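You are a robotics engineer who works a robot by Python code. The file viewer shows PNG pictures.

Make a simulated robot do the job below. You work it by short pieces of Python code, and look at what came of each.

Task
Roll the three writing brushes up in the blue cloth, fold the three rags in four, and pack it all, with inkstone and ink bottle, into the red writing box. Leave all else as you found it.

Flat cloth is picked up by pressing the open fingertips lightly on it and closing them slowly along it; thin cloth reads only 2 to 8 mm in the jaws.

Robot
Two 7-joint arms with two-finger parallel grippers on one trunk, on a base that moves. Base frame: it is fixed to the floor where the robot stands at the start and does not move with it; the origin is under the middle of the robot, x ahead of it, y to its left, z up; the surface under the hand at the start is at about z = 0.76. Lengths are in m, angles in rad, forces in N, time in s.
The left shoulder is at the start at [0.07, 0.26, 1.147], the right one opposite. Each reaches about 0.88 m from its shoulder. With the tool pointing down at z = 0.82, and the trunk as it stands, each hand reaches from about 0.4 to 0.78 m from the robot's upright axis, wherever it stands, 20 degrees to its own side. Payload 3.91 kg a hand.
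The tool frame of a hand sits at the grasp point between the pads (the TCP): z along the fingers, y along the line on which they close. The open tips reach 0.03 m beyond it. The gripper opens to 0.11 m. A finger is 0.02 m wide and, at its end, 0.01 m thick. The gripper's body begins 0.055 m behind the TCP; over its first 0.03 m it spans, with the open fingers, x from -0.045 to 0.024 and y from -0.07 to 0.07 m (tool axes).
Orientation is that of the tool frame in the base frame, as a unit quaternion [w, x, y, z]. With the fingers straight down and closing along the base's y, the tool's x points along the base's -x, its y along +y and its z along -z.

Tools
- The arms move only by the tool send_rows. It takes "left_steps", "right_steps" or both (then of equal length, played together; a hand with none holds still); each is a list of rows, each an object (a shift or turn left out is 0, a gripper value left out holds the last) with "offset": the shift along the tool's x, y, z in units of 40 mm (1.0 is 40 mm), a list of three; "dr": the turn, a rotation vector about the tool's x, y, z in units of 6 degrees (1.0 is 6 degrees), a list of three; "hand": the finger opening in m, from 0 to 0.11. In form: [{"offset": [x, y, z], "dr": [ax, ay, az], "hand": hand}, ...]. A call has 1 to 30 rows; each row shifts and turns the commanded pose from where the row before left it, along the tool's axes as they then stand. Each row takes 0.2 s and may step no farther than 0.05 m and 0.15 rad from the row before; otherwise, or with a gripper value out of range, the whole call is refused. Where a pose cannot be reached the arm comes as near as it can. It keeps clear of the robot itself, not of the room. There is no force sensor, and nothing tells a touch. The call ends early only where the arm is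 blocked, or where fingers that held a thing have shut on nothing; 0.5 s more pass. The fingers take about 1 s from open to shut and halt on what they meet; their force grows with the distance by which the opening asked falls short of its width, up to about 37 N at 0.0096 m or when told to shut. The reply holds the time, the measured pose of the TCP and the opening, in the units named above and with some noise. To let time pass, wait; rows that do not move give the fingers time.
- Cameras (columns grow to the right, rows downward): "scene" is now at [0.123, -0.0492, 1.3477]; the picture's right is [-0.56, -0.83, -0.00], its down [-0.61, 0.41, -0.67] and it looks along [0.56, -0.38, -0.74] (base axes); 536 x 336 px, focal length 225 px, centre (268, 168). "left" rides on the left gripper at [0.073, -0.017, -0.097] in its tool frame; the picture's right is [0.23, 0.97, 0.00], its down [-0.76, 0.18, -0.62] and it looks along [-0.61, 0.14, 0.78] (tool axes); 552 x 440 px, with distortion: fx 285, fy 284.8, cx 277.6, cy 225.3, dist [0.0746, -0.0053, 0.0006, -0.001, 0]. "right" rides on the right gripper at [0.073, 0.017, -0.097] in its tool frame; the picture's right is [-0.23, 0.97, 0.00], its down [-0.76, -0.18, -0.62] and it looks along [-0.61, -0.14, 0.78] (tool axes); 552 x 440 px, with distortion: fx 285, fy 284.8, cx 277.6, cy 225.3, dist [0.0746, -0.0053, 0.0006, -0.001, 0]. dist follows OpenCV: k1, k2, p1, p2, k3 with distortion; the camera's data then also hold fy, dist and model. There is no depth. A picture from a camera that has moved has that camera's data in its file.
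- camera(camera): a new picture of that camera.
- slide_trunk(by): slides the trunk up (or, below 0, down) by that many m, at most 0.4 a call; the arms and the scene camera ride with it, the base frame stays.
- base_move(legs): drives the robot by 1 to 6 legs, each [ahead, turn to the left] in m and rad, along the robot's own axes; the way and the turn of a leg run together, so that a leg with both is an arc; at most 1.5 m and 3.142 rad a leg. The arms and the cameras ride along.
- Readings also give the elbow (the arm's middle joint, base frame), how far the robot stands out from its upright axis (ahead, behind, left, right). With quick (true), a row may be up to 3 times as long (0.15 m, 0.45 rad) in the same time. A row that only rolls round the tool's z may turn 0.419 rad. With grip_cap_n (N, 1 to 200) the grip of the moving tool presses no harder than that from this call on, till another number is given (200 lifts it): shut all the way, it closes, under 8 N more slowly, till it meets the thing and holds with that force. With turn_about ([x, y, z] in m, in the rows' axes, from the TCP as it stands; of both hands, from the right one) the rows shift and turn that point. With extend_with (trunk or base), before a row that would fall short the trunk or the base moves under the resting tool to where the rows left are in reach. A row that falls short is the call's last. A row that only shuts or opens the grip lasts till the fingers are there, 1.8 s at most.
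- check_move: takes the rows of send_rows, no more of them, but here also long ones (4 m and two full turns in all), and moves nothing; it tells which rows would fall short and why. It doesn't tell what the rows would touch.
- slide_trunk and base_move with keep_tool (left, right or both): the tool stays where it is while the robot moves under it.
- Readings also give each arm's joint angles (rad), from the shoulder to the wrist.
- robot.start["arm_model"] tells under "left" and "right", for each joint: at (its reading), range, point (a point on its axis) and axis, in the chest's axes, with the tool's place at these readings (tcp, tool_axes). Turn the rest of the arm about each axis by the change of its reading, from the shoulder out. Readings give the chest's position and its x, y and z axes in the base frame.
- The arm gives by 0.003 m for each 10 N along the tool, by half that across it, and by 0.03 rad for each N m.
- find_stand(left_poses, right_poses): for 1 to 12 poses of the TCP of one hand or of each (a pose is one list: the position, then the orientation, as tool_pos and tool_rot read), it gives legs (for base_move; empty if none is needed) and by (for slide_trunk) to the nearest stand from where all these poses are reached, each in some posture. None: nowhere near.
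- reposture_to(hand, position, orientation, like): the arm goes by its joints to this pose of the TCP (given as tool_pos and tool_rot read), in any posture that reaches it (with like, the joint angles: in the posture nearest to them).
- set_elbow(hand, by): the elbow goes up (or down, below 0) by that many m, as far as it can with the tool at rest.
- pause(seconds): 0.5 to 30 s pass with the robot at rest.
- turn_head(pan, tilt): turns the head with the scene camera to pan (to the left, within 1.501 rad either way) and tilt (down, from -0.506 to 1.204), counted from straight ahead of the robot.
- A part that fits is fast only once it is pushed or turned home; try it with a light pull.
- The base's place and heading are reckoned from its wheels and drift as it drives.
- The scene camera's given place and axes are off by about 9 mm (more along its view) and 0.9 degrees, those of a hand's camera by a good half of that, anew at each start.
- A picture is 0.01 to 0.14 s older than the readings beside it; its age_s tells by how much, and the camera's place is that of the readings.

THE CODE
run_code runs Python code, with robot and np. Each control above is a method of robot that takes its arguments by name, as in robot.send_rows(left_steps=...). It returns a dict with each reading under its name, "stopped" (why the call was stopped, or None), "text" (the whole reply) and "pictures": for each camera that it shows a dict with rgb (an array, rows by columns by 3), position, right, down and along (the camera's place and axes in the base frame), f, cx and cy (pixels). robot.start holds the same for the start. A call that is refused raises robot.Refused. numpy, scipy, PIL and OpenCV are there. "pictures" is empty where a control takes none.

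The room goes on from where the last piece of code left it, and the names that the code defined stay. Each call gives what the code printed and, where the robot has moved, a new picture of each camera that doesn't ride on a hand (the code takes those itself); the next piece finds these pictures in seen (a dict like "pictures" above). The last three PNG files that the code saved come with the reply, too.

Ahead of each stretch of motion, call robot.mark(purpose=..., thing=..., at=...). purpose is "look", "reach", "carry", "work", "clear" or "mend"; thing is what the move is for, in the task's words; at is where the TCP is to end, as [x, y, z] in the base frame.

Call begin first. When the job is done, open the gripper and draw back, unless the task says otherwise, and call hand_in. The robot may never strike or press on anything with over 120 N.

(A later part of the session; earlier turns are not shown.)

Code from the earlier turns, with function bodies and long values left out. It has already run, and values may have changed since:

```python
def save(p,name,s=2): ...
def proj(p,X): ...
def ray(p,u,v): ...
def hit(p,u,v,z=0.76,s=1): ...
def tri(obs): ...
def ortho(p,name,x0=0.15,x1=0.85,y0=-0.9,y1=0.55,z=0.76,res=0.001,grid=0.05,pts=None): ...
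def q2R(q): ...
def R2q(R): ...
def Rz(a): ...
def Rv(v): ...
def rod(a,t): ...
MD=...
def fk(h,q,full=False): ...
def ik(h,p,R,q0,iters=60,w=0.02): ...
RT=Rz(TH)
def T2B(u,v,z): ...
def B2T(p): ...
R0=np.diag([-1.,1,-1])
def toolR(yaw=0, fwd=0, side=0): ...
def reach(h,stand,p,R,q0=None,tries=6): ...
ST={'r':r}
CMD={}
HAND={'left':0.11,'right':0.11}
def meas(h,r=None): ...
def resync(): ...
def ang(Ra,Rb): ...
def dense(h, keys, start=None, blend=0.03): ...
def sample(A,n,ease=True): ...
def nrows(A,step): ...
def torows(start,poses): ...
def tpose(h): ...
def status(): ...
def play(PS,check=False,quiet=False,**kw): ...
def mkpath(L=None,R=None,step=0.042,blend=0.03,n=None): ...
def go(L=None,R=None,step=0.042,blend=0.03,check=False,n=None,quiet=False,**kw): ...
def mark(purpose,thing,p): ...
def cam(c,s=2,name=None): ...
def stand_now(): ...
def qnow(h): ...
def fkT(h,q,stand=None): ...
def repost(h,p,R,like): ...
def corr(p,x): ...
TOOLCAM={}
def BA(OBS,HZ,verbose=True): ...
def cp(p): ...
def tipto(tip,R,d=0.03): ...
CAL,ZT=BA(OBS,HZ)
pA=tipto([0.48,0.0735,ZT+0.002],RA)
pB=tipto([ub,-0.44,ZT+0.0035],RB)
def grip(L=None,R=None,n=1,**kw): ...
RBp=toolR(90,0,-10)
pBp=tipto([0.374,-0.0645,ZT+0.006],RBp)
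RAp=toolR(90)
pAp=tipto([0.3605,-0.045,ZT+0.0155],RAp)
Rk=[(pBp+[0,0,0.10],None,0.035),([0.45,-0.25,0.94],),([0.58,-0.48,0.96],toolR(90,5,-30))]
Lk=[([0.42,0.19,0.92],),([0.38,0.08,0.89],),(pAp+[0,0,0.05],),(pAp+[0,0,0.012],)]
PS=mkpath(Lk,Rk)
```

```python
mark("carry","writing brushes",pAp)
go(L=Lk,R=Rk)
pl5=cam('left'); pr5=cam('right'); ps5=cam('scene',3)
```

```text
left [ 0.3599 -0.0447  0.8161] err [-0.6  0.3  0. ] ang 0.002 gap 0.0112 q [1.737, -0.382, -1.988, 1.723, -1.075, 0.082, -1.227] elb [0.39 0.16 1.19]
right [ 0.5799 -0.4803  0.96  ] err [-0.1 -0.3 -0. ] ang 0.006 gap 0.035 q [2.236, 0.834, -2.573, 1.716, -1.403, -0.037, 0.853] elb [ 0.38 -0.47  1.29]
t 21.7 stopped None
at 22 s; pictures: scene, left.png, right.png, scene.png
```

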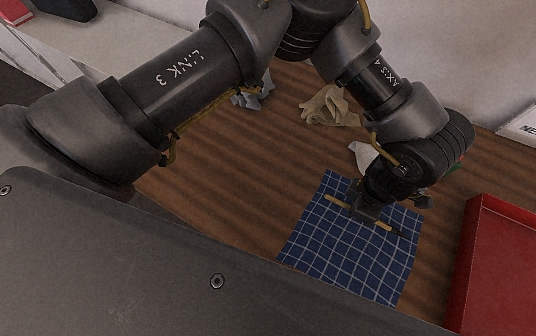

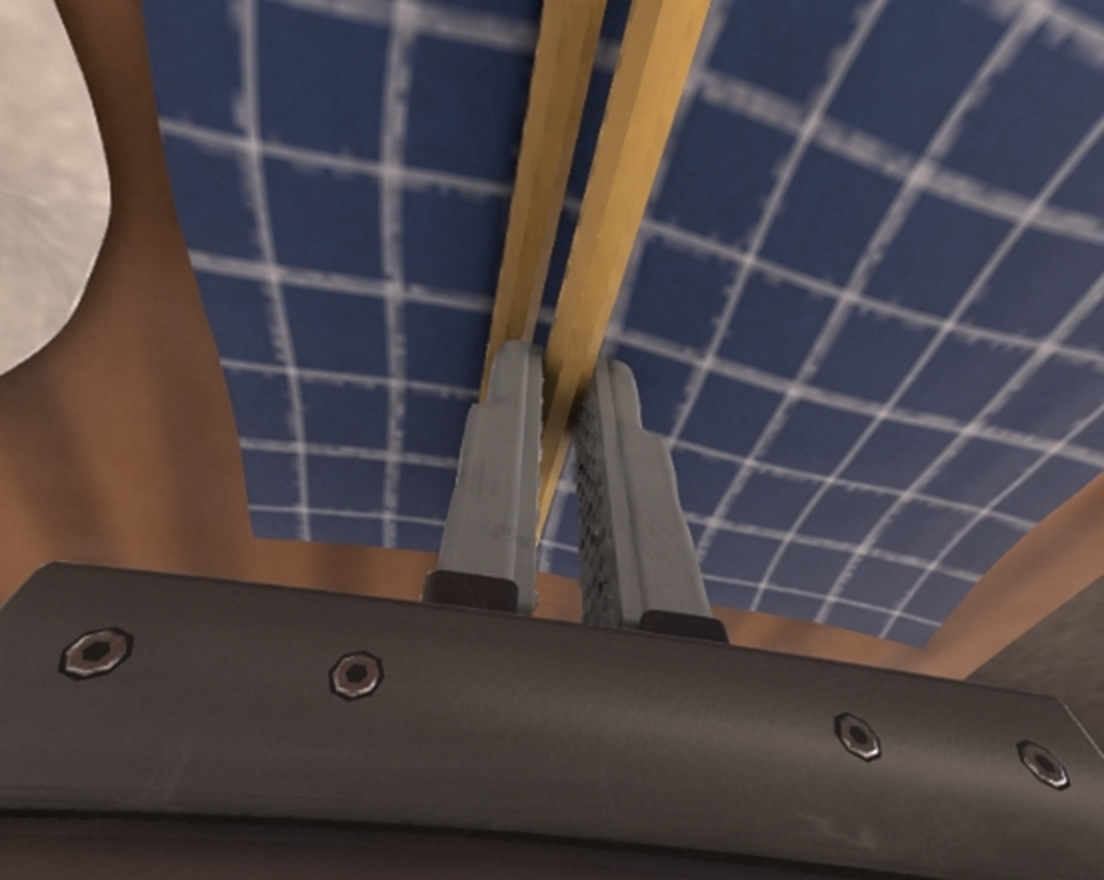

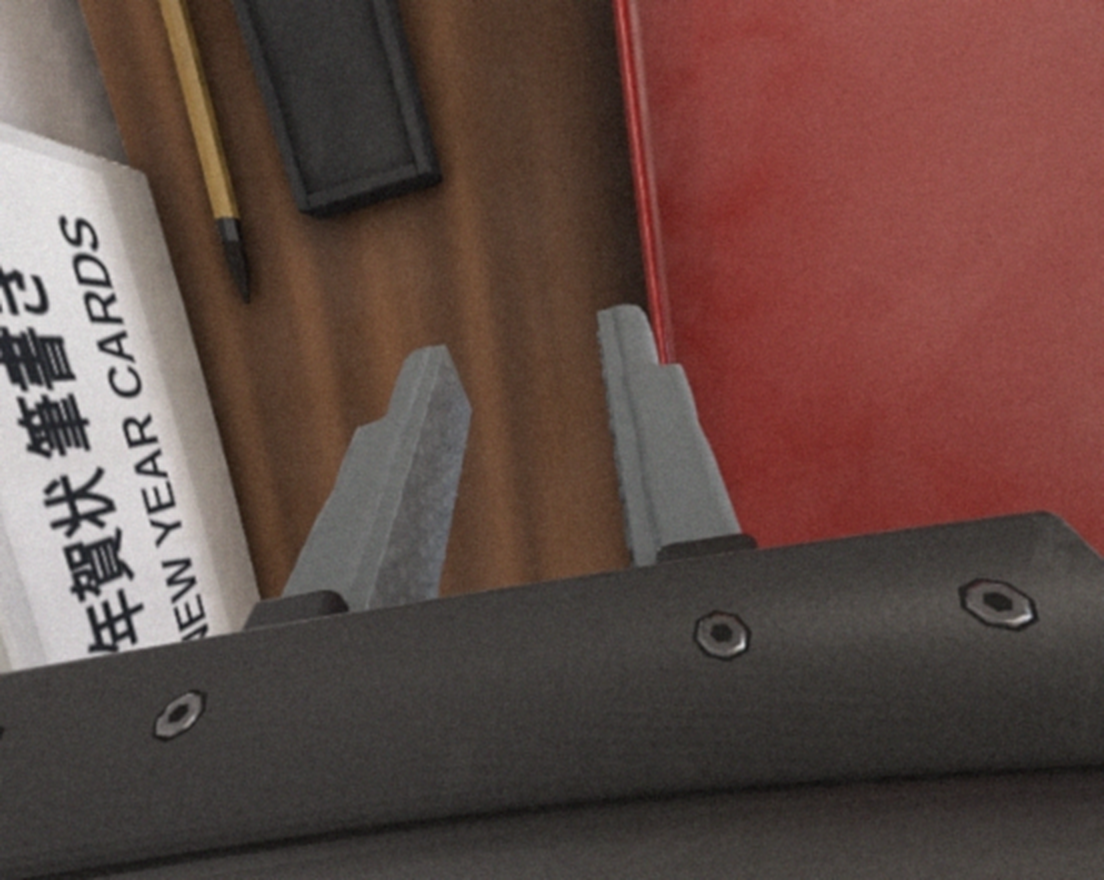

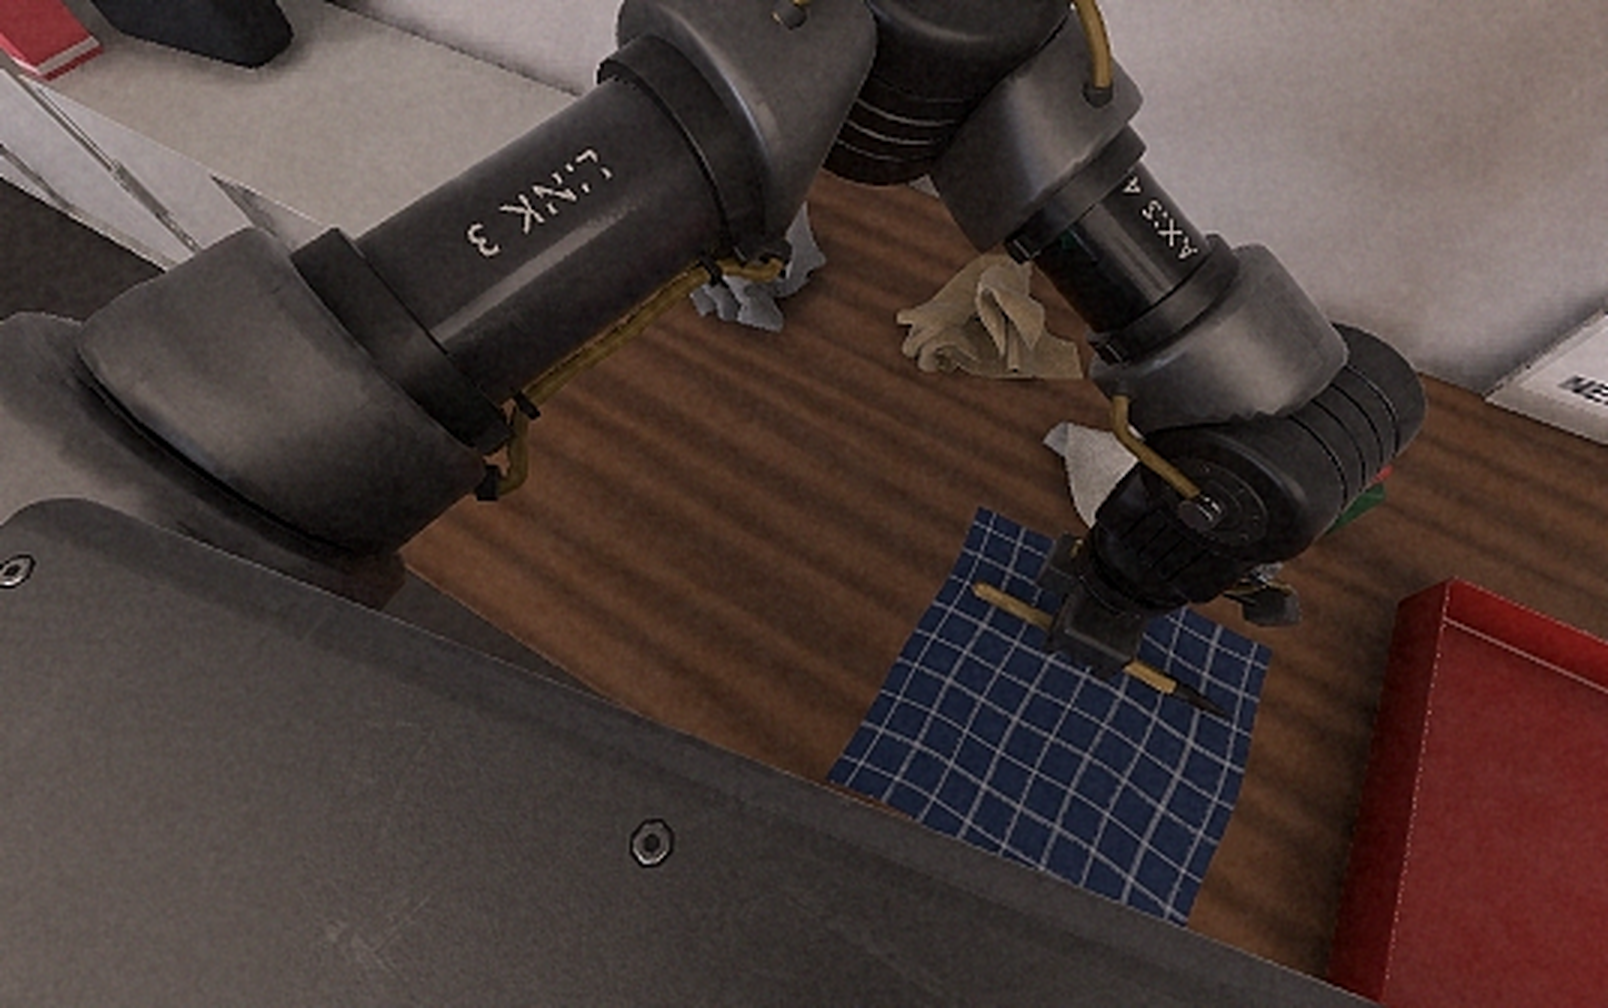

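```python
c=cp(pl5); print('B',hit(c,573,0,ZT+.008,2),hit(c,513,335,ZT+.008,2),'cloth',hit(c,253,538,ZT+.001,2),hit(c,925,648,ZT+.001,2),hit(c,143,0,ZT+.001,2),'table edge',hit(c,975,678,ZT,2),hit(c,1100,585,ZT,2))
c=cp(pr5); print('C',hit(c,247,303,ZT+.006,2),hit(c,227,218,ZT+.006,2),hit(c,175,0,ZT+.006,2),'sign bottom',hit(c,146,176,ZT,2),hit(c,258,595,ZT,2),'tbl edge',hit(c,80,0,ZT,2),'stone',hit(c,303,205,ZT+.015,2),hit(c,440,175,ZT+.015,2))
mark("carry","writing brushes",pAp)
go(L=[(pAp,)],step=0.012)
mark("clear","writing brushes",[0.38,0.10,0.93])
grip(L=0.024)
go(L=[(pAp+[0,0.01,0.06],None,0.04),([0.38,0.10,0.93],toolR(125),0.05)])
pl6=cam('left'); ps6=cam('scene',3)
```

```text
B [ 0.37419416 -0.11783154  0.76658112] [ 0.37317424 -0.04735131  0.76658112] cloth [0.45122626 0.06058636 0.75958112] [0.16861166 0.06637619 0.75958112] [ 0.45506652 -0.09690097  0.75958112] table edge [0.13230535 0.0829988  0.75858112] [0.13270712 0.01265285 0.75858112]
C [ 0.77807206 -0.55586498  0.76458112] [ 0.77686165 -0.60122874  0.76458112] [ 0.77298873 -0.70417278  0.76458112] sign bottom [ 0.82284985 -0.63248527  0.75858112] [ 0.82235869 -0.38024615  0.75858112] tbl edge [ 0.83043832 -0.71907745  0.75858112] stone [ 0.7258091  -0.59679682  0.77358112] [ 0.64930005 -0.59676416  0.77358112]
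left [ 0.3606 -0.0453  0.8035] err [ 0.1 -0.3 -0.6] ang 0.0 gap 0.0112 q [1.688, -0.382, -1.993, 1.696, -1.096, 0.051, -1.251] elb [0.39 0.16 1.18]
right [ 0.5804 -0.4805  0.9594] err [ 0.4 -0.5 -0.6] ang 0.003 gap 0.035 q [2.232, 0.836, -2.573, 1.717, -1.4, -0.042, 0.857] elb [ 0.38 -0.47  1.29]
t 22.6 stopped None
left [ 0.3608 -0.0455  0.8044] err [ 0.3 -0.5  0.3] ang 0.0 gap 0.0241 q [1.689, -0.382, -1.991, 1.696, -1.096, 0.054, -1.251] elb [0.39 0.16 1.18]
right [ 0.5802 -0.4807  0.9596] err [ 0.2 -0.7 -0.4] ang 0.003 gap 0.035 q [2.232, 0.836, -2.573, 1.717, -1.4, -0.042, 0.857] elb [ 0.38 -0.47  1.29]
t 23.1 stopped None
left [0.3797 0.0999 0.9302] err [-0.3 -0.1  0.2] ang 0.003 gap 0.0502 q [1.897, 0.068, -1.787, 2.084, -1.243, 0.192, -0.698] elb [0.38 0.33 1.26]
right [ 0.5801 -0.4808  0.9595] err [ 0.1 -0.8 -0.5] ang 0.003 gap 0.035 q [2.232, 0.834, -2.573, 1.717, -1.4, -0.042, 0.857] elb [ 0.38 -0.47  1.29]
t 25.0 stopped None
at 25 s; pictures: scene, left.png, scene.png
```

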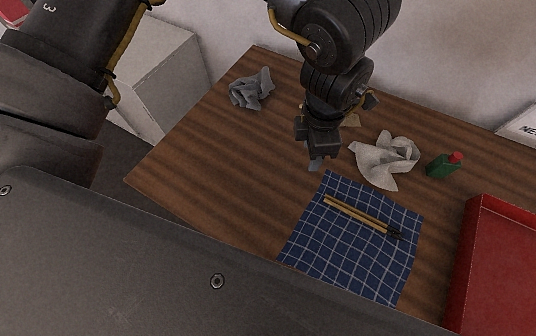

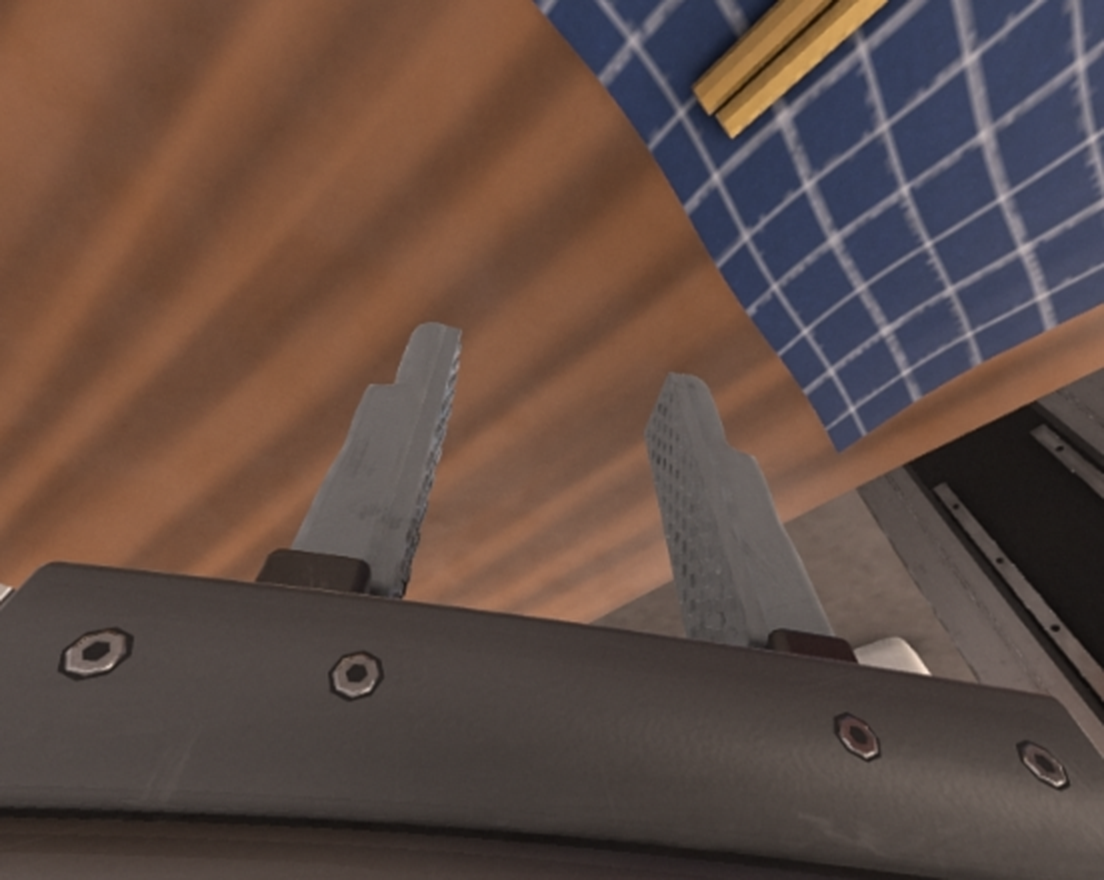

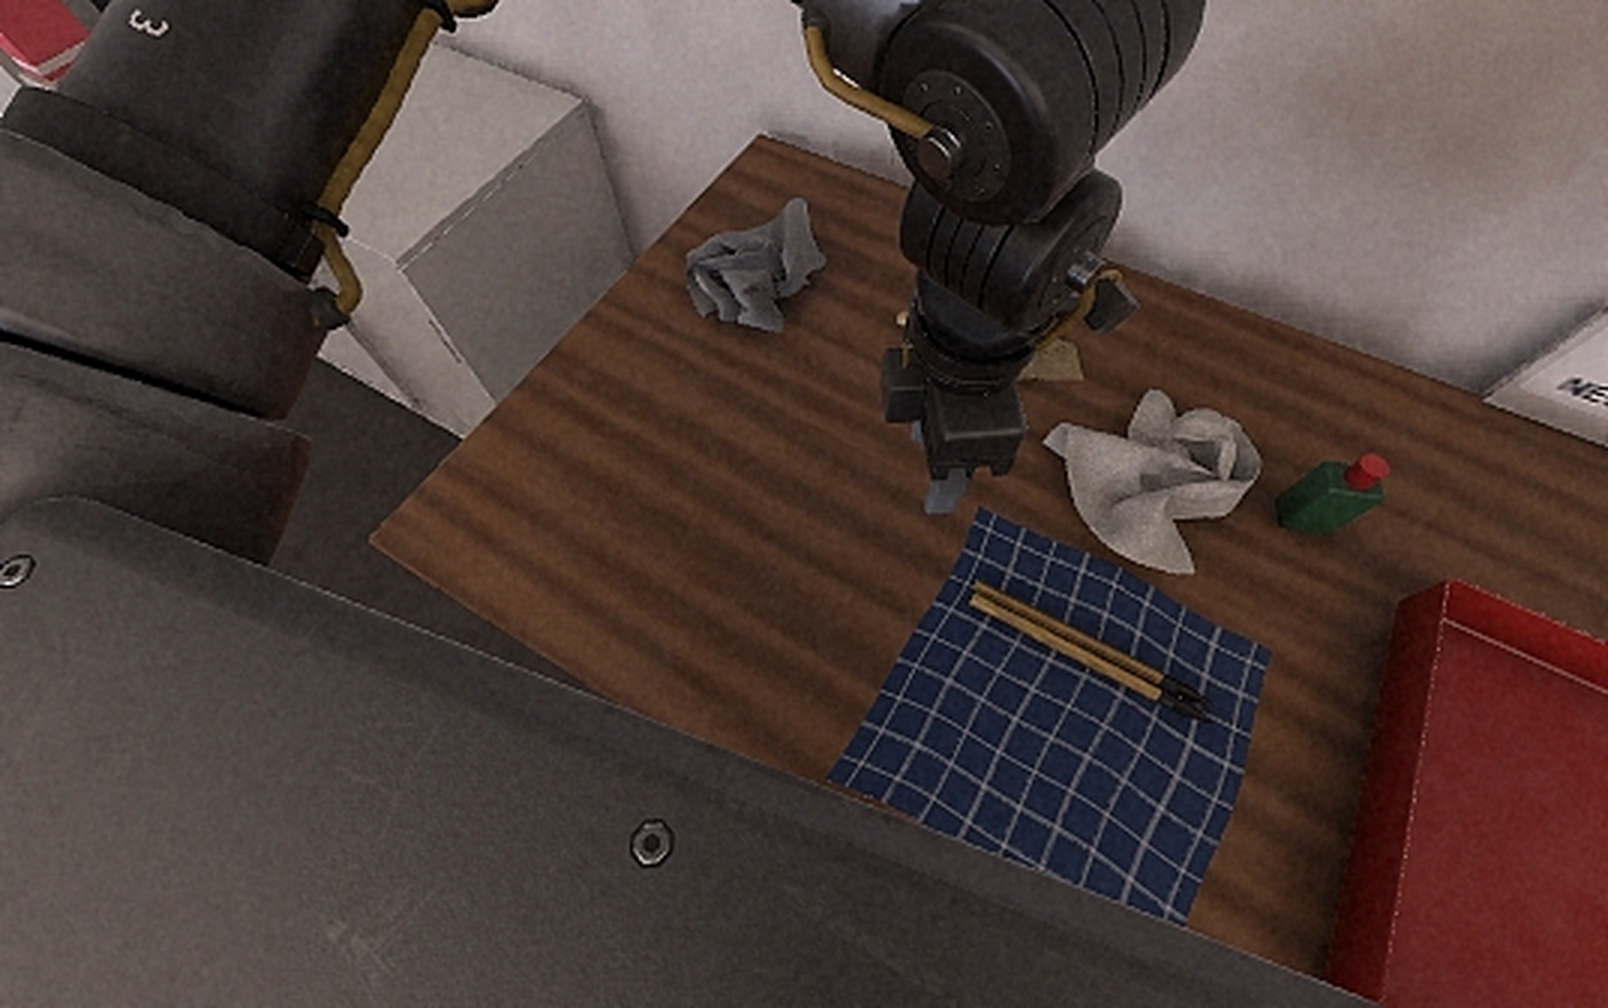

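```python
c=cp(pl6); o=RT@c['position']
def bear(u,v):
    d=RT@ray(c,u/2,v/2); return d
for x0 in (0.05,0,-0.05,-0.1,-0.15):
    print(x0,[np.round((o+bear(*uv)*(x0-o[0])/bear(*uv)[0])[1:],3) for uv in [(862,487),(905,465),(940,488),(1060,632),(1038,430),(1040,400)]])
qr=qnow('right')
for st in [(0,0,25,1.147),(0,0,30,1.147),(0,0,35,1.147),(0,0,40,1.147),(0,0,35,1.1),(0.03,0.01,30,1.147)]:
  for fw,sd in((15,-35),(15,-25),(18,-40)):
    Rr=toolR(88,fw,sd); print(st,fw,sd,reach('right',st,tipto([0.776,-0.635,0.766],Rr),Rr,qr,1))
```

```text
0.05 [array([0.068, 0.675]), array([0.034, 0.679]), array([0.025, 0.712]), array([0.024, 0.828]), array([-0.039,  0.712]), array([-0.053,  0.692])]
0 [array([0.081, 0.63 ]), array([0.042, 0.635]), array([0.032, 0.673]), array([0.031, 0.804]), array([-0.04 ,  0.672]), array([-0.055,  0.65 ])]
-0.05 [array([0.094, 0.586]), array([0.05 , 0.591]), array([0.039, 0.633]), array([0.038, 0.779]), array([-0.042,  0.632]), array([-0.058,  0.608])]
-0.1 [array([0.106, 0.542]), array([0.059, 0.548]), array([0.046, 0.594]), array([0.045, 0.754]), array([-0.043,  0.593]), array([-0.061,  0.566])]
-0.15 [array([0.119, 0.497]), array([0.067, 0.504]), array([0.054, 0.554]), array([0.052, 0.73 ]), array([-0.044,  0.553]), array([-0.063,  0.524])]
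(0, 0, 25, 1.147) 15 -35 (array([ 1.23,  1.07, -1.69,  0.45, -0.89, -0.27, -0.17]), np.float64(0.0), np.float64(0.0))
(0, 0, 25, 1.147) 15 -25 (array([ 1.31,  0.99, -2.23,  0.27, -0.79,  0.33,  0.11]), np.float64(0.0), np.float64(0.0))
(0, 0, 25, 1.147) 18 -40 (array([ 1.19,  1.15, -1.64,  0.67, -0.83, -0.45, -0.11]), np.float64(0.0), np.float64(0.0))
(0, 0, 30, 1.147) 15 -35 (array([ 1.16,  1.23, -1.66,  0.58, -0.88, -0.27, -0.1 ]), np.float64(0.0), np.float64(0.0))
(0, 0, 30, 1.147) 15 -25 (array([ 1.23,  1.17, -1.84,  0.34, -0.87,  0.11, -0.11]), np.float64(0.0), np.float64(0.0))
(0, 0, 30, 1.147) 18 -40 (array([ 1.12,  1.29, -1.64,  0.76, -0.82, -0.43, -0.05]), np.float64(0.0), np.float64(0.0))
(0, 0, 35, 1.147) 15 -35 (array([ 1.07,  1.37, -1.66,  0.66, -0.84, -0.22, -0.03]), np.float64(0.0), np.float64(0.0))
(0, 0, 35, 1.147) 15 -25 (array([ 1.11,  1.33, -1.72,  0.46, -0.85,  0.08, -0.08]), np.float64(0.0), np.float64(0.0))
(0, 0, 35, 1.147) 18 -40 (array([ 1.02,  1.41, -1.65,  0.82, -0.78, -0.37,  0.03]), np.float64(0.0), np.float64(0.0))
(0, 0, 40, 1.147) 15 -35 (array([ 0.94,  1.48, -1.69,  0.72, -0.77, -0.13,  0.09]), np.float64(0.0), np.float64(0.0))
(0, 0, 40, 1.147) 15 -25 (array([ 0.94,  1.46, -1.72,  0.55, -0.76,  0.16,  0.05]), np.float64(0.0), np.float64(0.0))
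(0, 0, 40, 1.147) 18 -40 (array([ 0.91,  1.51, -1.71,  0.86, -0.71, -0.28,  0.15]), np.float64(0.0), np.float64(0.0))
(0, 0, 35, 1.1) 15 -35 (array([ 1.25,  1.45, -1.67,  0.76, -0.95, -0.32, -0.09]), np.float64(0.0), np.float64(0.0))
(0, 0, 35, 1.1) 15 -25 (array([ 1.3 ,  1.42, -1.69,  0.56, -0.98, -0.07, -0.19]), np.float64(0.0), np.float64(0.0))
(0, 0, 35, 1.1) 18 -40 (array([ 1.21,  1.49, -1.68,  0.91, -0.89, -0.44, -0.03]), np.float64(0.0), np.float64(0.0))
(0.03, 0.01, 30, 1.147) 15 -35 (array([ 1.13,  1.36, -1.65,  0.82, -0.88, -0.34, -0.02]), np.float64(0.0), np.float64(0.0))
(0.03, 0.01, 30, 1.147) 15 -25 (array([ 1.17,  1.36, -1.67,  0.68, -0.89, -0.09, -0.08]), np.float64(0.0), np.float64(0.0))
(0.03, 0.01, 30, 1.147) 18 -40 (array([ 1.09,  1.39, -1.65,  0.94, -0.81, -0.47,  0.03]), np.float64(0.0), np.float64(0.0))
at 25 s; pictures: none, as the robot has not moved
```

```python
q=corr(TOOLCAM['left'],CAL['left']); print('body',hit(q,45,565,-0.055,2),hit(q,1048,695,-0.055,2))
for st in [(0.066,0.022,27,1.147),(0.075,0.025,30,1.147)]:
  for fw,sd in((12,-20),(12,-10)):
    Rr=toolR(88,fw,sd); print(st,fw,sd,reach('right',st,tipto([0.776,-0.64,0.766],Rr),Rr,qr,1))
def base(legs,keep=None):
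    kw={'keep_tool':keep} if keep else {}
    rr=robot.base_move(legs=legs,**kw); ST['r']=rr; resync(); status(); print('stand',np.round(stand_now(),3),rr['robot x, y, heading'],rr['stands out']); return rr
mark("reach","writing brushes",[0.776,-0.635,0.80])
rr=base([[0.07,0.31]],'right')
pr6=cam('right')
```

```text
body [ 0.02455575 -0.05331128 -0.055     ] [ 0.02577415  0.05117807 -0.055     ]
(0.066, 0.022, 27, 1.147) 12 -20 (array([ 1.23,  1.33, -1.69,  0.63, -0.96,  0.01, -0.13]), np.float64(0.0), np.float64(0.0))
(0.066, 0.022, 27, 1.147) 12 -10 (array([ 1.29,  1.21, -2.12,  0.33, -0.84,  0.57, -0.03]), np.float64(0.0), np.float64(0.0))
(0.075, 0.025, 30, 1.147) 12 -20 (array([ 1.16,  1.45, -1.69,  0.74, -0.92,  0.02, -0.07]), np.float64(0.0), np.float64(0.0))
(0.075, 0.025, 30, 1.147) 12 -10 (array([ 1.2 ,  1.34, -1.88,  0.4 , -0.91,  0.44, -0.14]), np.float64(0.0), np.float64(0.0))
left [0.3831 0.1103 0.9301] err [0. 0. 0.] ang 0.0 gap 0.0502 q [1.897, 0.07, -1.785, 2.082, -1.243, 0.194, -0.696] elb [0.38 0.34 1.26]
right [ 0.5793 -0.4813  0.9595] err [0. 0. 0.] ang 0.0 gap 0.035 q [2.258, 0.906, -2.557, 1.763, -1.452, -0.073, 0.866] elb [ 0.39 -0.48  1.28]
t 26.6 stopped None
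stand [6.0000e-03 1.0000e-03 1.1655e+01 1.1470e+00] [0.0058, 0.001, 0.027] [0.53, 0.28, 0.33, 0.63]
at 27 s; pictures: scene, right.png
```

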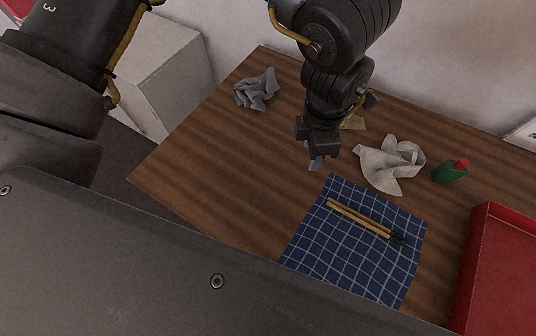

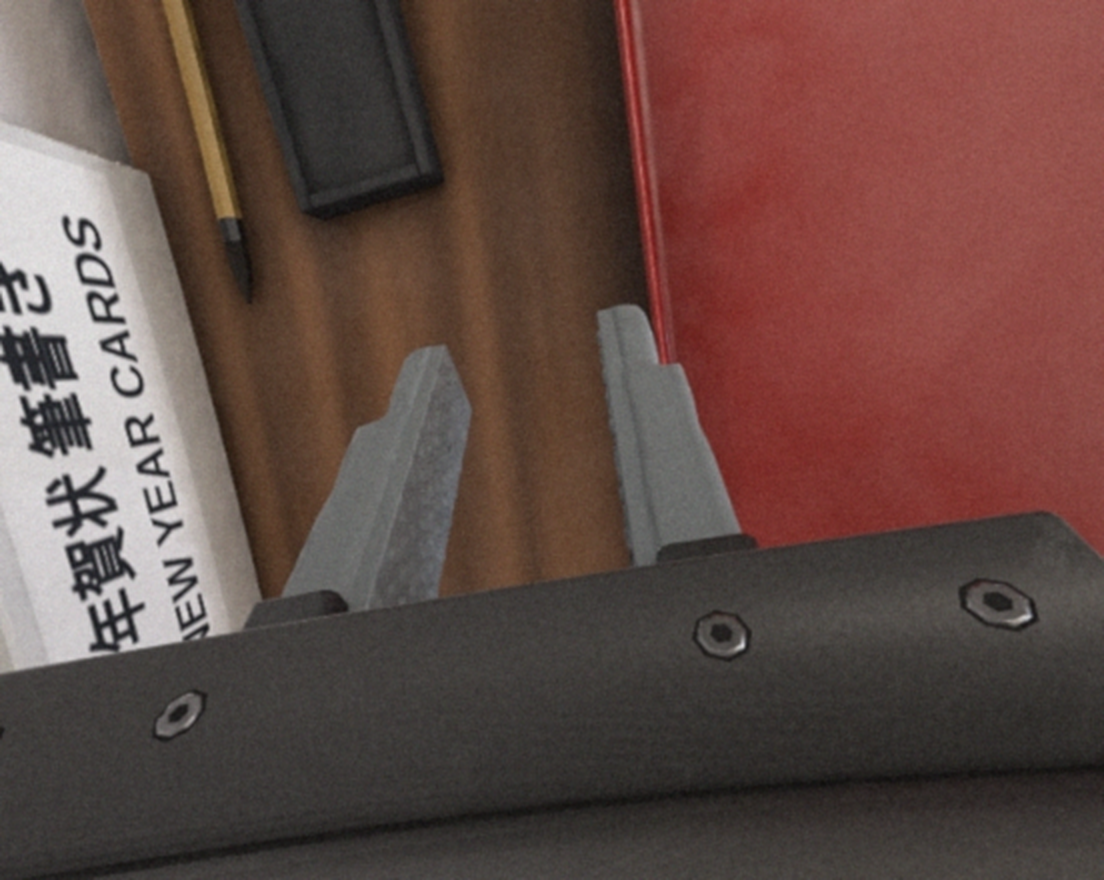

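```python
print(rr['text'][:400])
def after(st,leg):
    u,v,hd,zc=st; a=np.radians(hd); d,t=leg
    if abs(t)<1e-6: return (u+d*np.cos(a),v+d*np.sin(a),hd,zc)
    return (u+d/t*(np.sin(a+t)-np.sin(a)),v-d/t*(np.cos(a+t)-np.cos(a)),hd+np.degrees(t),zc)
def carry_pose(p,R,stFrom,stTo):
    Rr=Rz(np.radians(stTo[2]-stFrom[2])); return Rr@(np.array(p)-[stFrom[0],stFrom[1],stFrom[3]])+[stTo[0],stTo[1],stTo[3]],Rr@R
leg=[0.07,0.30]; s0=stand_now(); s1=after(s0,leg); print(s1)
pre=carry_pose([0.72,-0.60,0.89],toolR(88,8,-20),s1,s0); print(pre[0])
go(R=[(pre[0],pre[1],0.03)],check=True)
```

```text
time_s: 26.6
left_tool_pos: [0.3966, 0.0407, 0.9301]
left_tool_rot: [0.001, 0.85, -0.527, 0.0]
left_finger_gap: 0.0502
left_joint angles: [1.897, 0.07, -1.785, 2.082, -1.243, 0.194, -0.696]
left_elbow: [0.431, 0.267, 1.263]
right_tool_pos: [0.4849, -0.5763, 0.9595]
right_tool_rot: [-0.172, -0.627, 0.733, -0.197]
right_finger_gap: 0.035
right_joint angles: [2.258, 0.906, -2.557, 1.763, -1.452, -0.0
(np.float64(0.07112593539183472), np.float64(0.024654501049243726), np.float64(28.844170247979115), np.float64(1.1471999999999998))
[ 0.4409935  -0.78799335  0.89      ]
10 rows: right hand would fall short: row 2, 3, 4, 5, 6, 8 (row 2: joint 3, 5 at its end (1 is at the shoulder); short by 0.036 m and 0.035 rad; another posture of the arm reaches the last pose; with extend_with the robot looks for a place from which the rows are in reach)
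at 27 s; pictures: scene
```

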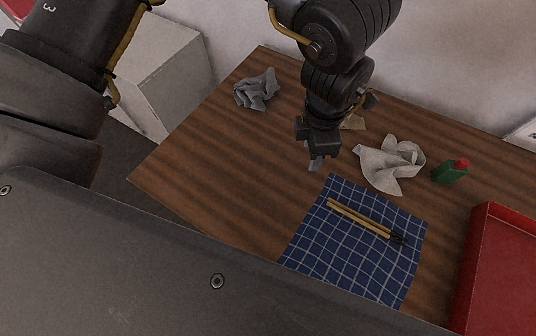

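```python
def track(h,poses,stands=None,q0=None,show=False):
    q=np.array(q0 if q0 is not None else qnow(h)); out=[]; m=MD[h]
    for i,ps in enumerate(poses):
        u,v,hd,zc=(stands[i] if isinstance(stands,list) else stands) or stand_now(); Rb=Rz(np.radians(hd))
        q,e1,e2=ik(h,Rb.T@(ps[0]-[u,v,zc]),Rb.T@ps[1],q,iters=18)
        mg=np.minimum(q-m['rng'][:,0],m['rng'][:,1]-q); out.append((q.copy(),e1,e2,mg.min(),mg.argmin()+1))
        if show: print(np.round(ps[0],3),np.round(q,2),round(e1,3),round(e2,3),round(mg.min(),2),mg.argmin()+1)
    return out
tg=([0.69,-0.59,0.885],toolR(88,8,-20),0.03)
PS=mkpath(R=[tg]); o=track('right',PS['right'],show=True)
sts=[after(s0,[leg[0]*t,leg[1]*t]) for t in np.linspace(0.1,1,6)]
o2=track('right',[PS['right'][-1]]*6,sts,o[-1][0],show=True)
play(PS,check=True)
```

```text
[ 0.592 -0.494  0.951] [ 2.21  0.94 -2.52  1.68 -1.44 -0.09  0.79] 0.0 0.0 0.03 5
[ 0.614 -0.515  0.936] [ 2.1   0.99 -2.38  1.52 -1.44 -0.14  0.64] 0.0 0.0 0.03 5
[ 0.636 -0.537  0.922] [ 1.99  1.02 -2.26  1.35 -1.4  -0.15  0.49] 0.0 0.0 0.07 5
[ 0.657 -0.558  0.907] [ 1.88  1.01 -2.16  1.17 -1.35 -0.14  0.34] 0.0 0.0 0.12 5
[ 0.679 -0.579  0.892] [ 1.77  0.98 -2.08  0.94 -1.29 -0.09  0.18] 0.0 0.0 0.18 5
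[ 0.69  -0.59   0.885] [ 1.71  0.95 -2.01  0.8  -1.27 -0.07  0.08] 0.0 0.0 0.2 5
[ 0.69  -0.59   0.885] [ 1.71  1.04 -1.95  0.88 -1.3  -0.14  0.09] 0.0 0.0 0.17 5
[ 0.69  -0.59   0.885] [ 1.73  1.19 -1.91  1.01 -1.33 -0.21  0.11] 0.0 0.0 0.13 5
[ 0.69  -0.59   0.885] [ 1.74  1.33 -1.87  1.11 -1.37 -0.26  0.12] 0.0 0.0 0.1 5
[ 0.69  -0.59   0.885] [ 1.74  1.47 -1.81  1.18 -1.4  -0.31  0.1 ] 0.0 0.0 0.07 5
[ 0.69  -0.59   0.885] [ 1.69  1.59 -1.72  1.24 -1.43 -0.35  0.08] 0.0 0.0 0.04 5
[ 0.69  -0.59   0.885] [ 1.58  1.71 -1.61  1.28 -1.42 -0.35  0.07] 0.0 0.0 0.05 5
6 rows: every row is in reach
at 27 s; pictures: scene
```

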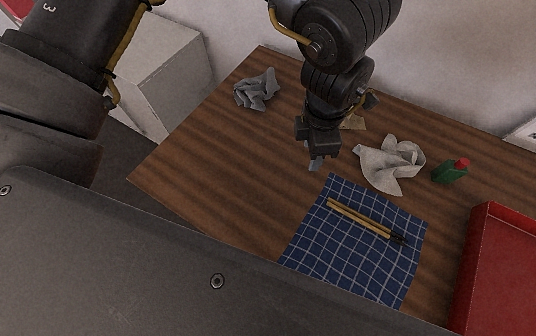

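```python
leg=[0.085,0.18]; s1=after(s0,leg); print(s1)
Rr=toolR(88,9,-20); print(reach('right',s1,tipto([0.776,-0.635,0.766],Rr),Rr,o[-1][0],1))
tg=([0.715,-0.60,0.875],toolR(88,9,-20),0.03)
PS=mkpath(R=[tg]); o=track('right',PS['right'])
sts=[after(s0,[leg[0]*t,leg[1]*t]) for t in np.linspace(0.1,1,4)]
o2=track('right',[PS['right'][-1]]*4,sts,o[-1][0],show=True)
ck=play(PS,check=True)
if 'every row' in ck['text']:
    play(PS); rr=base([leg],'right'); print(rr['text'][-300:]); pr6=cam('right')
```

```text
(np.float64(0.08695564217664593), np.float64(0.025068934195499427), np.float64(21.968676706409234), np.float64(1.1471999999999998))
(array([ 1.28,  1.22, -1.64,  0.6 , -1.07, -0.09, -0.18]), np.float64(0.0), np.float64(0.0))
[ 0.715 -0.6    0.875] [ 1.62  0.92 -1.91  0.61 -1.24 -0.07 -0.05] 0.0 0.0 0.23 5
[ 0.715 -0.6    0.875] [ 1.65  1.15 -1.84  0.88 -1.28 -0.2   0.02] 0.0 0.0 0.18 5
[ 0.715 -0.6    0.875] [ 1.66  1.33 -1.79  1.06 -1.32 -0.27  0.05] 0.0 0.0 0.15 5
[ 0.715 -0.6    0.875] [ 1.64  1.5  -1.74  1.19 -1.34 -0.32  0.05] 0.0 0.0 0.12 5
6 rows: every row is in reach
left [0.3831 0.1105 0.9301] err [-0.   0.2  0. ] ang 0.0 gap 0.0502 q [1.899, 0.07, -1.784, 2.082, -1.243, 0.194, -0.696] elb [0.38 0.34 1.26]
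right [ 0.7142 -0.5997  0.8745] err [-0.8  0.3 -0.5] ang 0.004 gap 0.032 q [1.686, 0.826, -2.258, 0.593, -1.126, 0.182, 0.091] elb [ 0.45 -0.44  1.16]
t 28.4 stopped None
left [0.4394 0.1995 0.9302] err [0. 0. 0.] ang 0.0 gap 0.0502 q [1.897, 0.07, -1.782, 2.079, -1.248, 0.197, -0.702] elb [0.39 0.42 1.26]
right [ 0.7126 -0.6025  0.8744] err [0. 0. 0.] ang 0.0 gap 0.032 q [1.988, 1.499, -2.128, 1.206, -1.312, -0.283, 0.077] elb [ 0.44 -0.52  1.15]
t 31.1 stopped None
stand [ 0.087  0.025 21.784  1.147] [0.0897, 0.0108, 0.2] [0.51, 0.28, 0.33, 0.85]
0.589, 1.153]
trunk travel left (down, up): [-0.657, 0.283]
robot x, y, heading: [0.0897, 0.0108, 0.2]
stands out: [0.51, 0.28, 0.33, 0.85]
chest position: [0.09, 0.0089, 1.1469]
chest axes: [[0.9796, 0.2008, -0.0005], [-0.2008, 0.9796, 0.0002], [0.0005, -0.0001, 1.0]]
head pan, tilt: [0.349, 1.098]
at 31 s; pictures: scene, right.png
```

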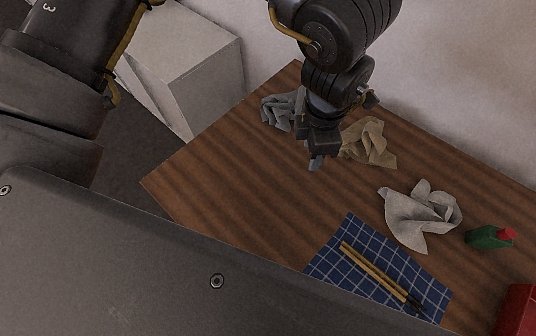

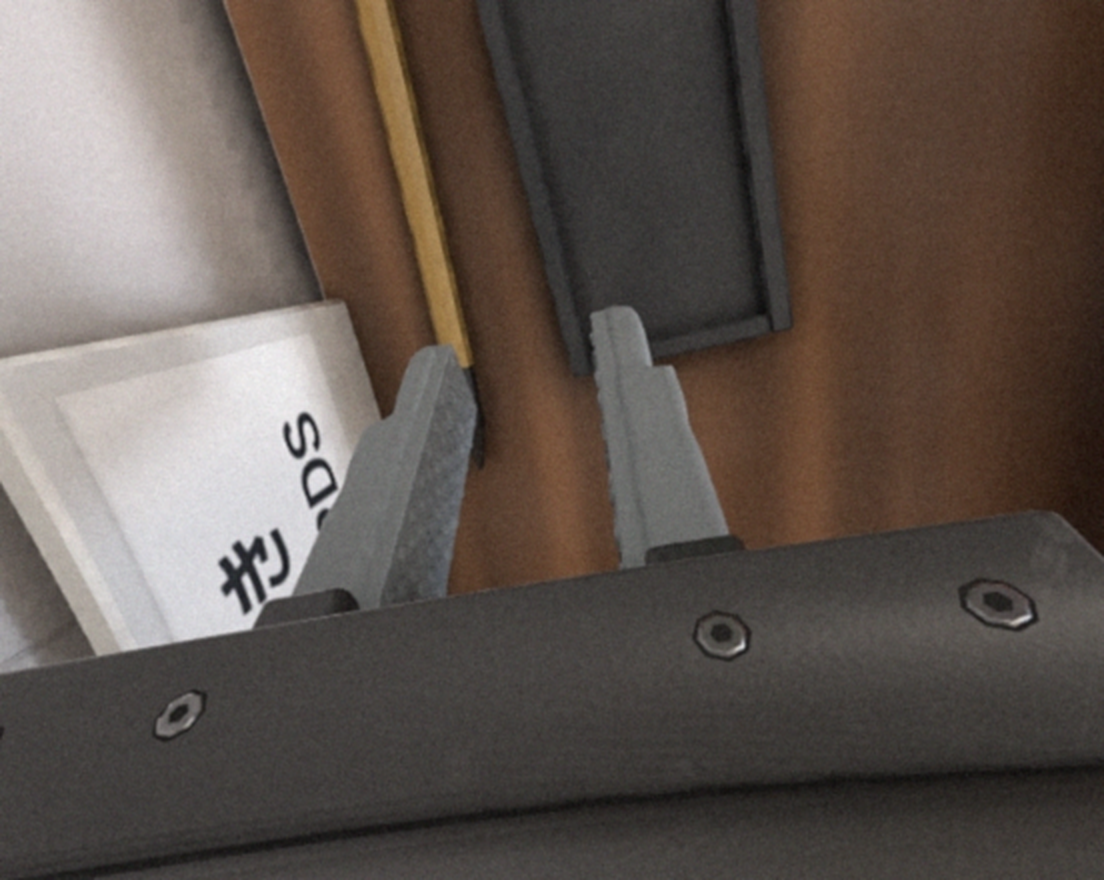

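```python
c=cp(pr6); c5=cp(pr5)
C0=hit(c,375,0,ZT+.006,2); C1=hit(c,456,366,ZT+.006,2); print(C0,C1,hit(c,482,467,ZT+.006,2),'sign',hit(c,343,300,ZT,2),'stone',hit(c,574,374,ZT+.015,2),hit(c,792,327,ZT+.015,2))
d=ray(c,0,358/2); 
for vv in (-0.628,-0.632): print(c['position']+d*(vv-c['position'][1])/d[1])
d=ray(c5,0,122/2); print(c5['position']+d*(-0.632-c5['position'][1])/d[1])
RC=toolR(87.8,7,-17); uc=np.interp(-0.638,[C0[1],C1[1]],[C0[0],C1[0]])
# lowest finger corner 0.5 mm over the table at 0.026 opening
def lowest(p,R,g): return min((p+R@np.array([x,y*(g/2+t),0.03]))[2] for x in(-0.01,0.01) for y in(-1,1) for t in (0,0.008))
pC=tipto([uc,-0.638,ZT],RC); pC[2]+=ZT+0.0003-lowest(pC,RC,0.026); print(pC,pC+0.03*RC[:,2])
Rk=[(pC+[-0.004,0.005,0.035],RC,0.026),(pC,)]
go(R=Rk,step=0.025,blend=0.015,check=True)
```

```text
[ 0.76981954 -0.72246146  0.76458112] [ 0.77494993 -0.60350763  0.76458112] [ 0.77480284 -0.55915082  0.76458112] sign [ 0.81951773 -0.63621991  0.75858112] stone [ 0.72518052 -0.59526605  0.77358112] [ 0.6503156  -0.60002386  0.77358112]
[-2.26854334 -0.628       2.92331152]
[-0.89226808 -0.632       2.01354488]
[ 0.81929484 -0.632       0.83117786]
[ 0.76980622 -0.62929423  0.79291456] [ 0.7734623  -0.638       0.76443926]
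6 rows: every row is in reach
at 31 s; pictures: scene
```

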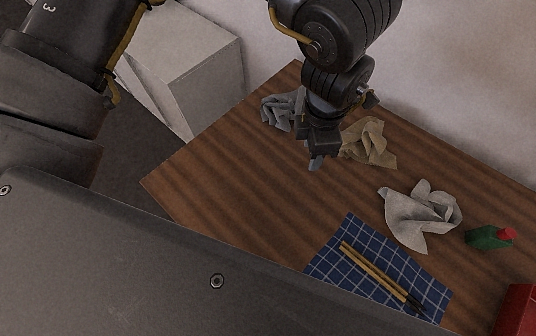

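```python
RC=toolR(87.8,12,-13)
pC=tipto([uc,-0.638,ZT+0.0048],RC)
Rk=[(pC+[-0.006,0.005,0.035],RC,0.026),(pC,)]
ck=go(R=Rk,step=0.025,blend=0.015,check=True)
if 'every row' in ck['text']:
    mark("reach","writing brushes",pC)
    go(R=Rk,step=0.025,blend=0.015); pr7=cam('right')
```

```text
6 rows: every row is in reach
left [0.4384 0.1998 0.9304] err [-1.   0.3  0.2] ang 0.002 gap 0.0502 q [1.895, 0.072, -1.782, 2.079, -1.246, 0.195, -0.702] elb [0.39 0.42 1.26]
right [ 0.7661 -0.6315  0.7955] err [-1.1 -0.1  3.5] ang 0.004 gap 0.0248 q [1.52, 1.253, -2.187, 0.689, -0.86, 0.267, 0.04] elb [ 0.51 -0.47  1.12]
t 32.7 stopped None
at 33 s; pictures: scene, right.png
```

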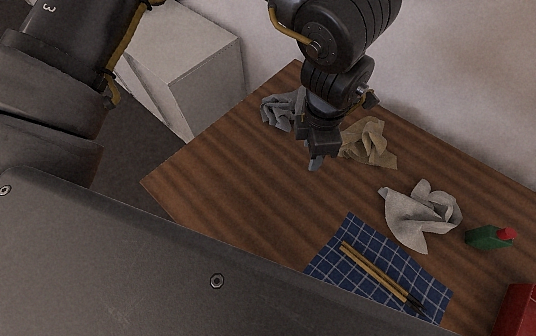

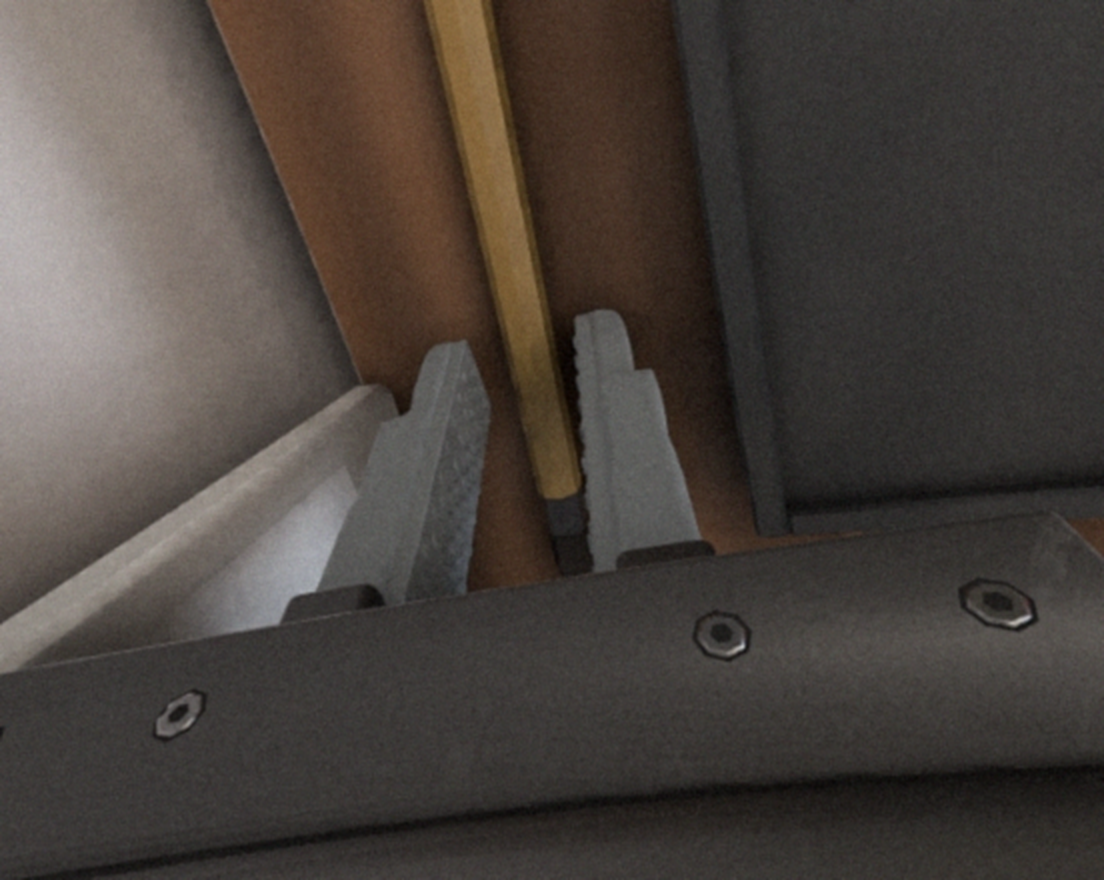

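```python
print('table',lowest(*meas('right'),0.0248))
grip(R=0,grip_cap_n=20)
pr8=cam('right')
```

```text
table 0.7603898004073237
left [0.4386 0.1997 0.9305] err [-0.9  0.3  0.3] ang 0.002 gap 0.0502 q [1.897, 0.072, -1.782, 2.079, -1.248, 0.197, -0.702] elb [0.39 0.42 1.26]
right [ 0.7649 -0.631   0.7939] err [-2.3  0.4  1.9] ang 0.006 gap 0.0109 q [1.515, 1.246, -2.19, 0.684, -0.869, 0.269, 0.042] elb [ 0.51 -0.46  1.12]
t 34.1 stopped None
at 34 s; pictures: scene, right.png
```

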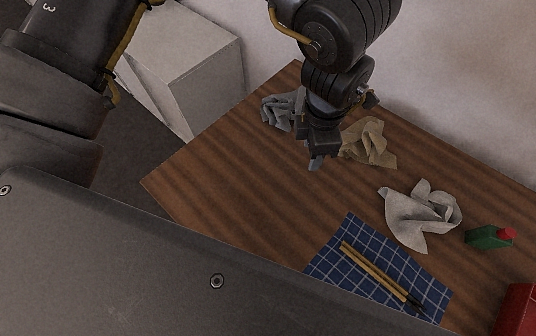

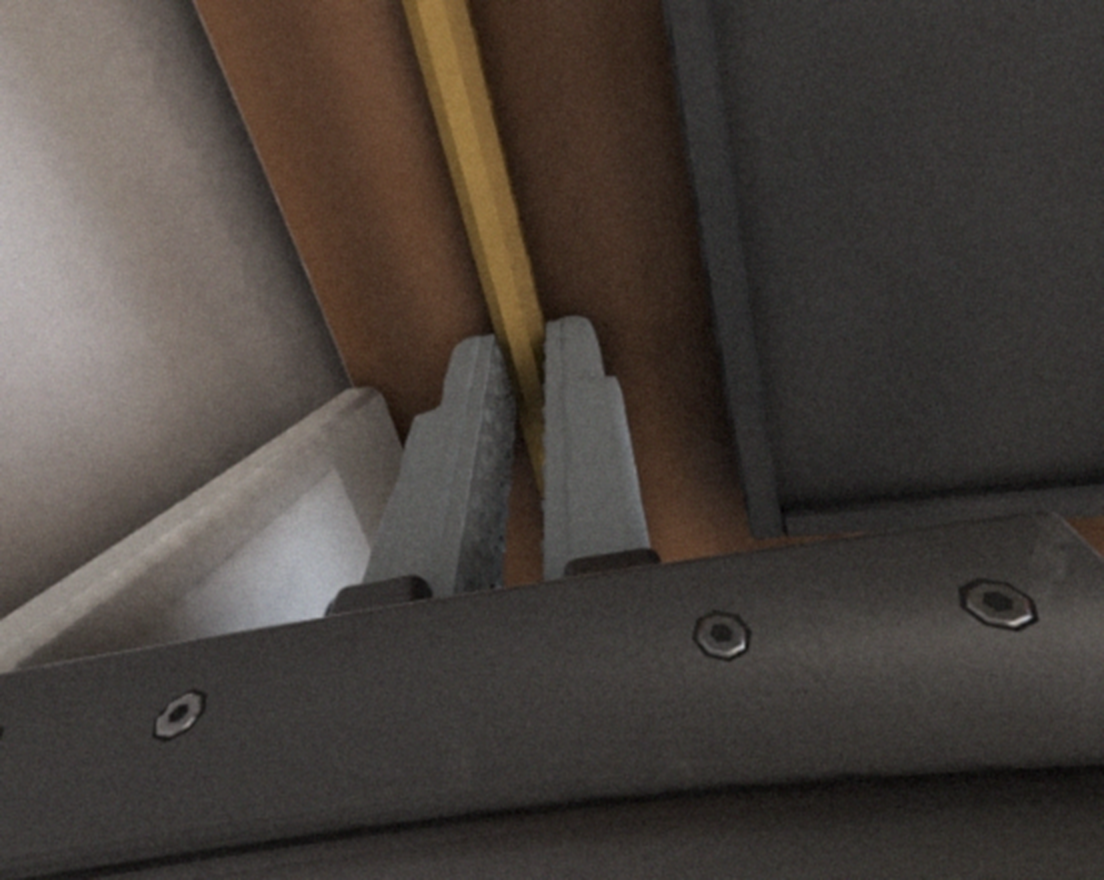

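```python
ZT=0.760
def rollR(h,f,s):
    sg=1 if h=='right' else -1
    return Rv([0,-np.radians(f),0])@Rv([np.radians(s*sg),0,0])@Rz(np.radians(90*sg))@R0
import time; t0=time.time(); res=[]
for d in (0.40,0.47,0.54):
  for zc in (1.02,1.15,1.28):
    for s in (0,15,30):
      st=(0,0,0,zc); c0=np.array([d,-0.062,ZT+0.015])
      q0=reach('right',st,tipto(c0,rollR('right',0,s),0.02),rollR('right',0,s),np.array([1.6,0.2,-2.0,1.7,-1.1,0,1.5]),1)[0]
      lim=[]
      for sg in(-1,1):
        fs=np.arange(0,71,7)*sg
        o=track('right',[(tipto(c0,rollR('right',f,s),0.02),rollR('right',f,s)) for f in fs],st,q0)
        ok=[f for f,x in zip(fs,o) if x[1]<0.001 and x[2]<0.006]; bad=[x[4] for x in o if not(x[1]<0.001 and x[2]<0.006)]
        lim.append((int(ok[-1]) if ok else None,int(bad[0]) if bad else 0))
      print(d,zc,s,lim,q0)
print(time.time()-t0)
```

```text
0.4 1.02 0 [(-56, 3), (35, 4)] [ 1.97  0.13 -1.92  2.13 -1.11  0.18  1.97]
0.4 1.02 15 [(-70, 0), (21, 3)] [ 1.84  0.35 -1.81  2.22 -1.06  0.04  1.87]
0.4 1.02 30 [(-70, 0), (21, 3)] [ 1.65  0.57 -1.67  2.28 -0.97 -0.05  1.69]
0.4 1.15 0 [(-56, 3), (28, 2)] [ 1.63  0.1  -2.    1.99 -1.16 -0.12  1.86]
0.4 1.15 15 [(-70, 0), (35, 3)] [ 1.48  0.35 -1.85  2.08 -1.07 -0.25  1.65]
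0.4 1.15 30 [(-70, 0), (70, 0)] [ 1.27  0.57 -1.66  2.11 -0.93 -0.28  1.36]
0.4 1.28 0 [(-42, 3), (70, 3)] [ 1.26  0.12 -1.96  1.69 -1.18 -0.36  1.56]
0.4 1.28 15 [(-49, 3), (70, 0)] [ 1.11  0.36 -1.76  1.78 -1.02 -0.43  1.27]
0.4 1.28 30 [(-70, 0), (70, 0)] [ 0.95  0.54 -1.62  1.8  -0.79 -0.34  0.95]
0.47 1.02 0 [(-42, 3), (42, 2)] [ 1.94  0.13 -1.97  1.87 -1.14  0.26  1.72]
0.47 1.02 15 [(-70, 0), (49, 7)] [ 1.82  0.35 -1.82  1.96 -1.07  0.14  1.63]
0.47 1.02 30 [(-70, 0), (70, 0)] [ 1.64  0.55 -1.66  2.02 -0.97  0.08  1.49]
0.47 1.15 0 [(-35, 3), (42, 2)] [ 1.62  0.12 -1.99  1.73 -1.16 -0.02  1.6 ]
0.47 1.15 15 [(-70, 3), (70, 0)] [ 1.49  0.34 -1.82  1.83 -1.06 -0.11  1.44]
0.47 1.15 30 [(-70, 0), (70, 0)] [ 1.32  0.53 -1.65  1.86 -0.92 -0.11  1.22]
0.47 1.28 0 [(-28, 3), (70, 0)] [ 1.27  0.11 -1.91  1.43 -1.16 -0.25  1.32]
0.47 1.28 15 [(-35, 3), (70, 0)] [ 1.15  0.32 -1.74  1.53 -1.   -0.28  1.11]
0.47 1.28 30 [(-49, 3), (70, 0)] [ 1.03  0.47 -1.63  1.56 -0.8  -0.16  0.88]
0.54 1.02 0 [(-28, 3), (56, 2)] [ 1.91  0.09 -2.01  1.56 -1.16  0.34  1.47]
0.54 1.02 15 [(-56, 3), (63, 3)] [ 1.8   0.3  -1.85  1.66 -1.08  0.25  1.41]
0.54 1.02 30 [(-70, 0), (70, 0)] [ 1.65  0.48 -1.69  1.72 -0.98  0.21  1.31]
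0.54 1.15 0 [(-21, 3), (56, 3)] [ 1.6   0.08 -1.98  1.42 -1.17  0.09  1.35]
0.54 1.15 15 [(-35, 3), (70, 0)] [ 1.5   0.29 -1.81  1.53 -1.06  0.03  1.24]
0.54 1.15 30 [(-56, 3), (70, 0)] [ 1.36  0.45 -1.66  1.57 -0.92  0.05  1.08]
0.54 1.28 0 [(-14, 3), (70, 0)] [ 1.26  0.04 -1.86  1.08 -1.16 -0.13  1.06]
0.54 1.28 15 [(-21, 3), (70, 0)] [ 1.19  0.23 -1.73  1.22 -1.   -0.11  0.93]
0.54 1.28 30 [(-35, 3), (70, 0)] [ 1.1   0.36 -1.64  1.26 -0.82  0.02  0.79]
2.8885490894317627
at 34 s; pictures: none, as the robot has not moved
```

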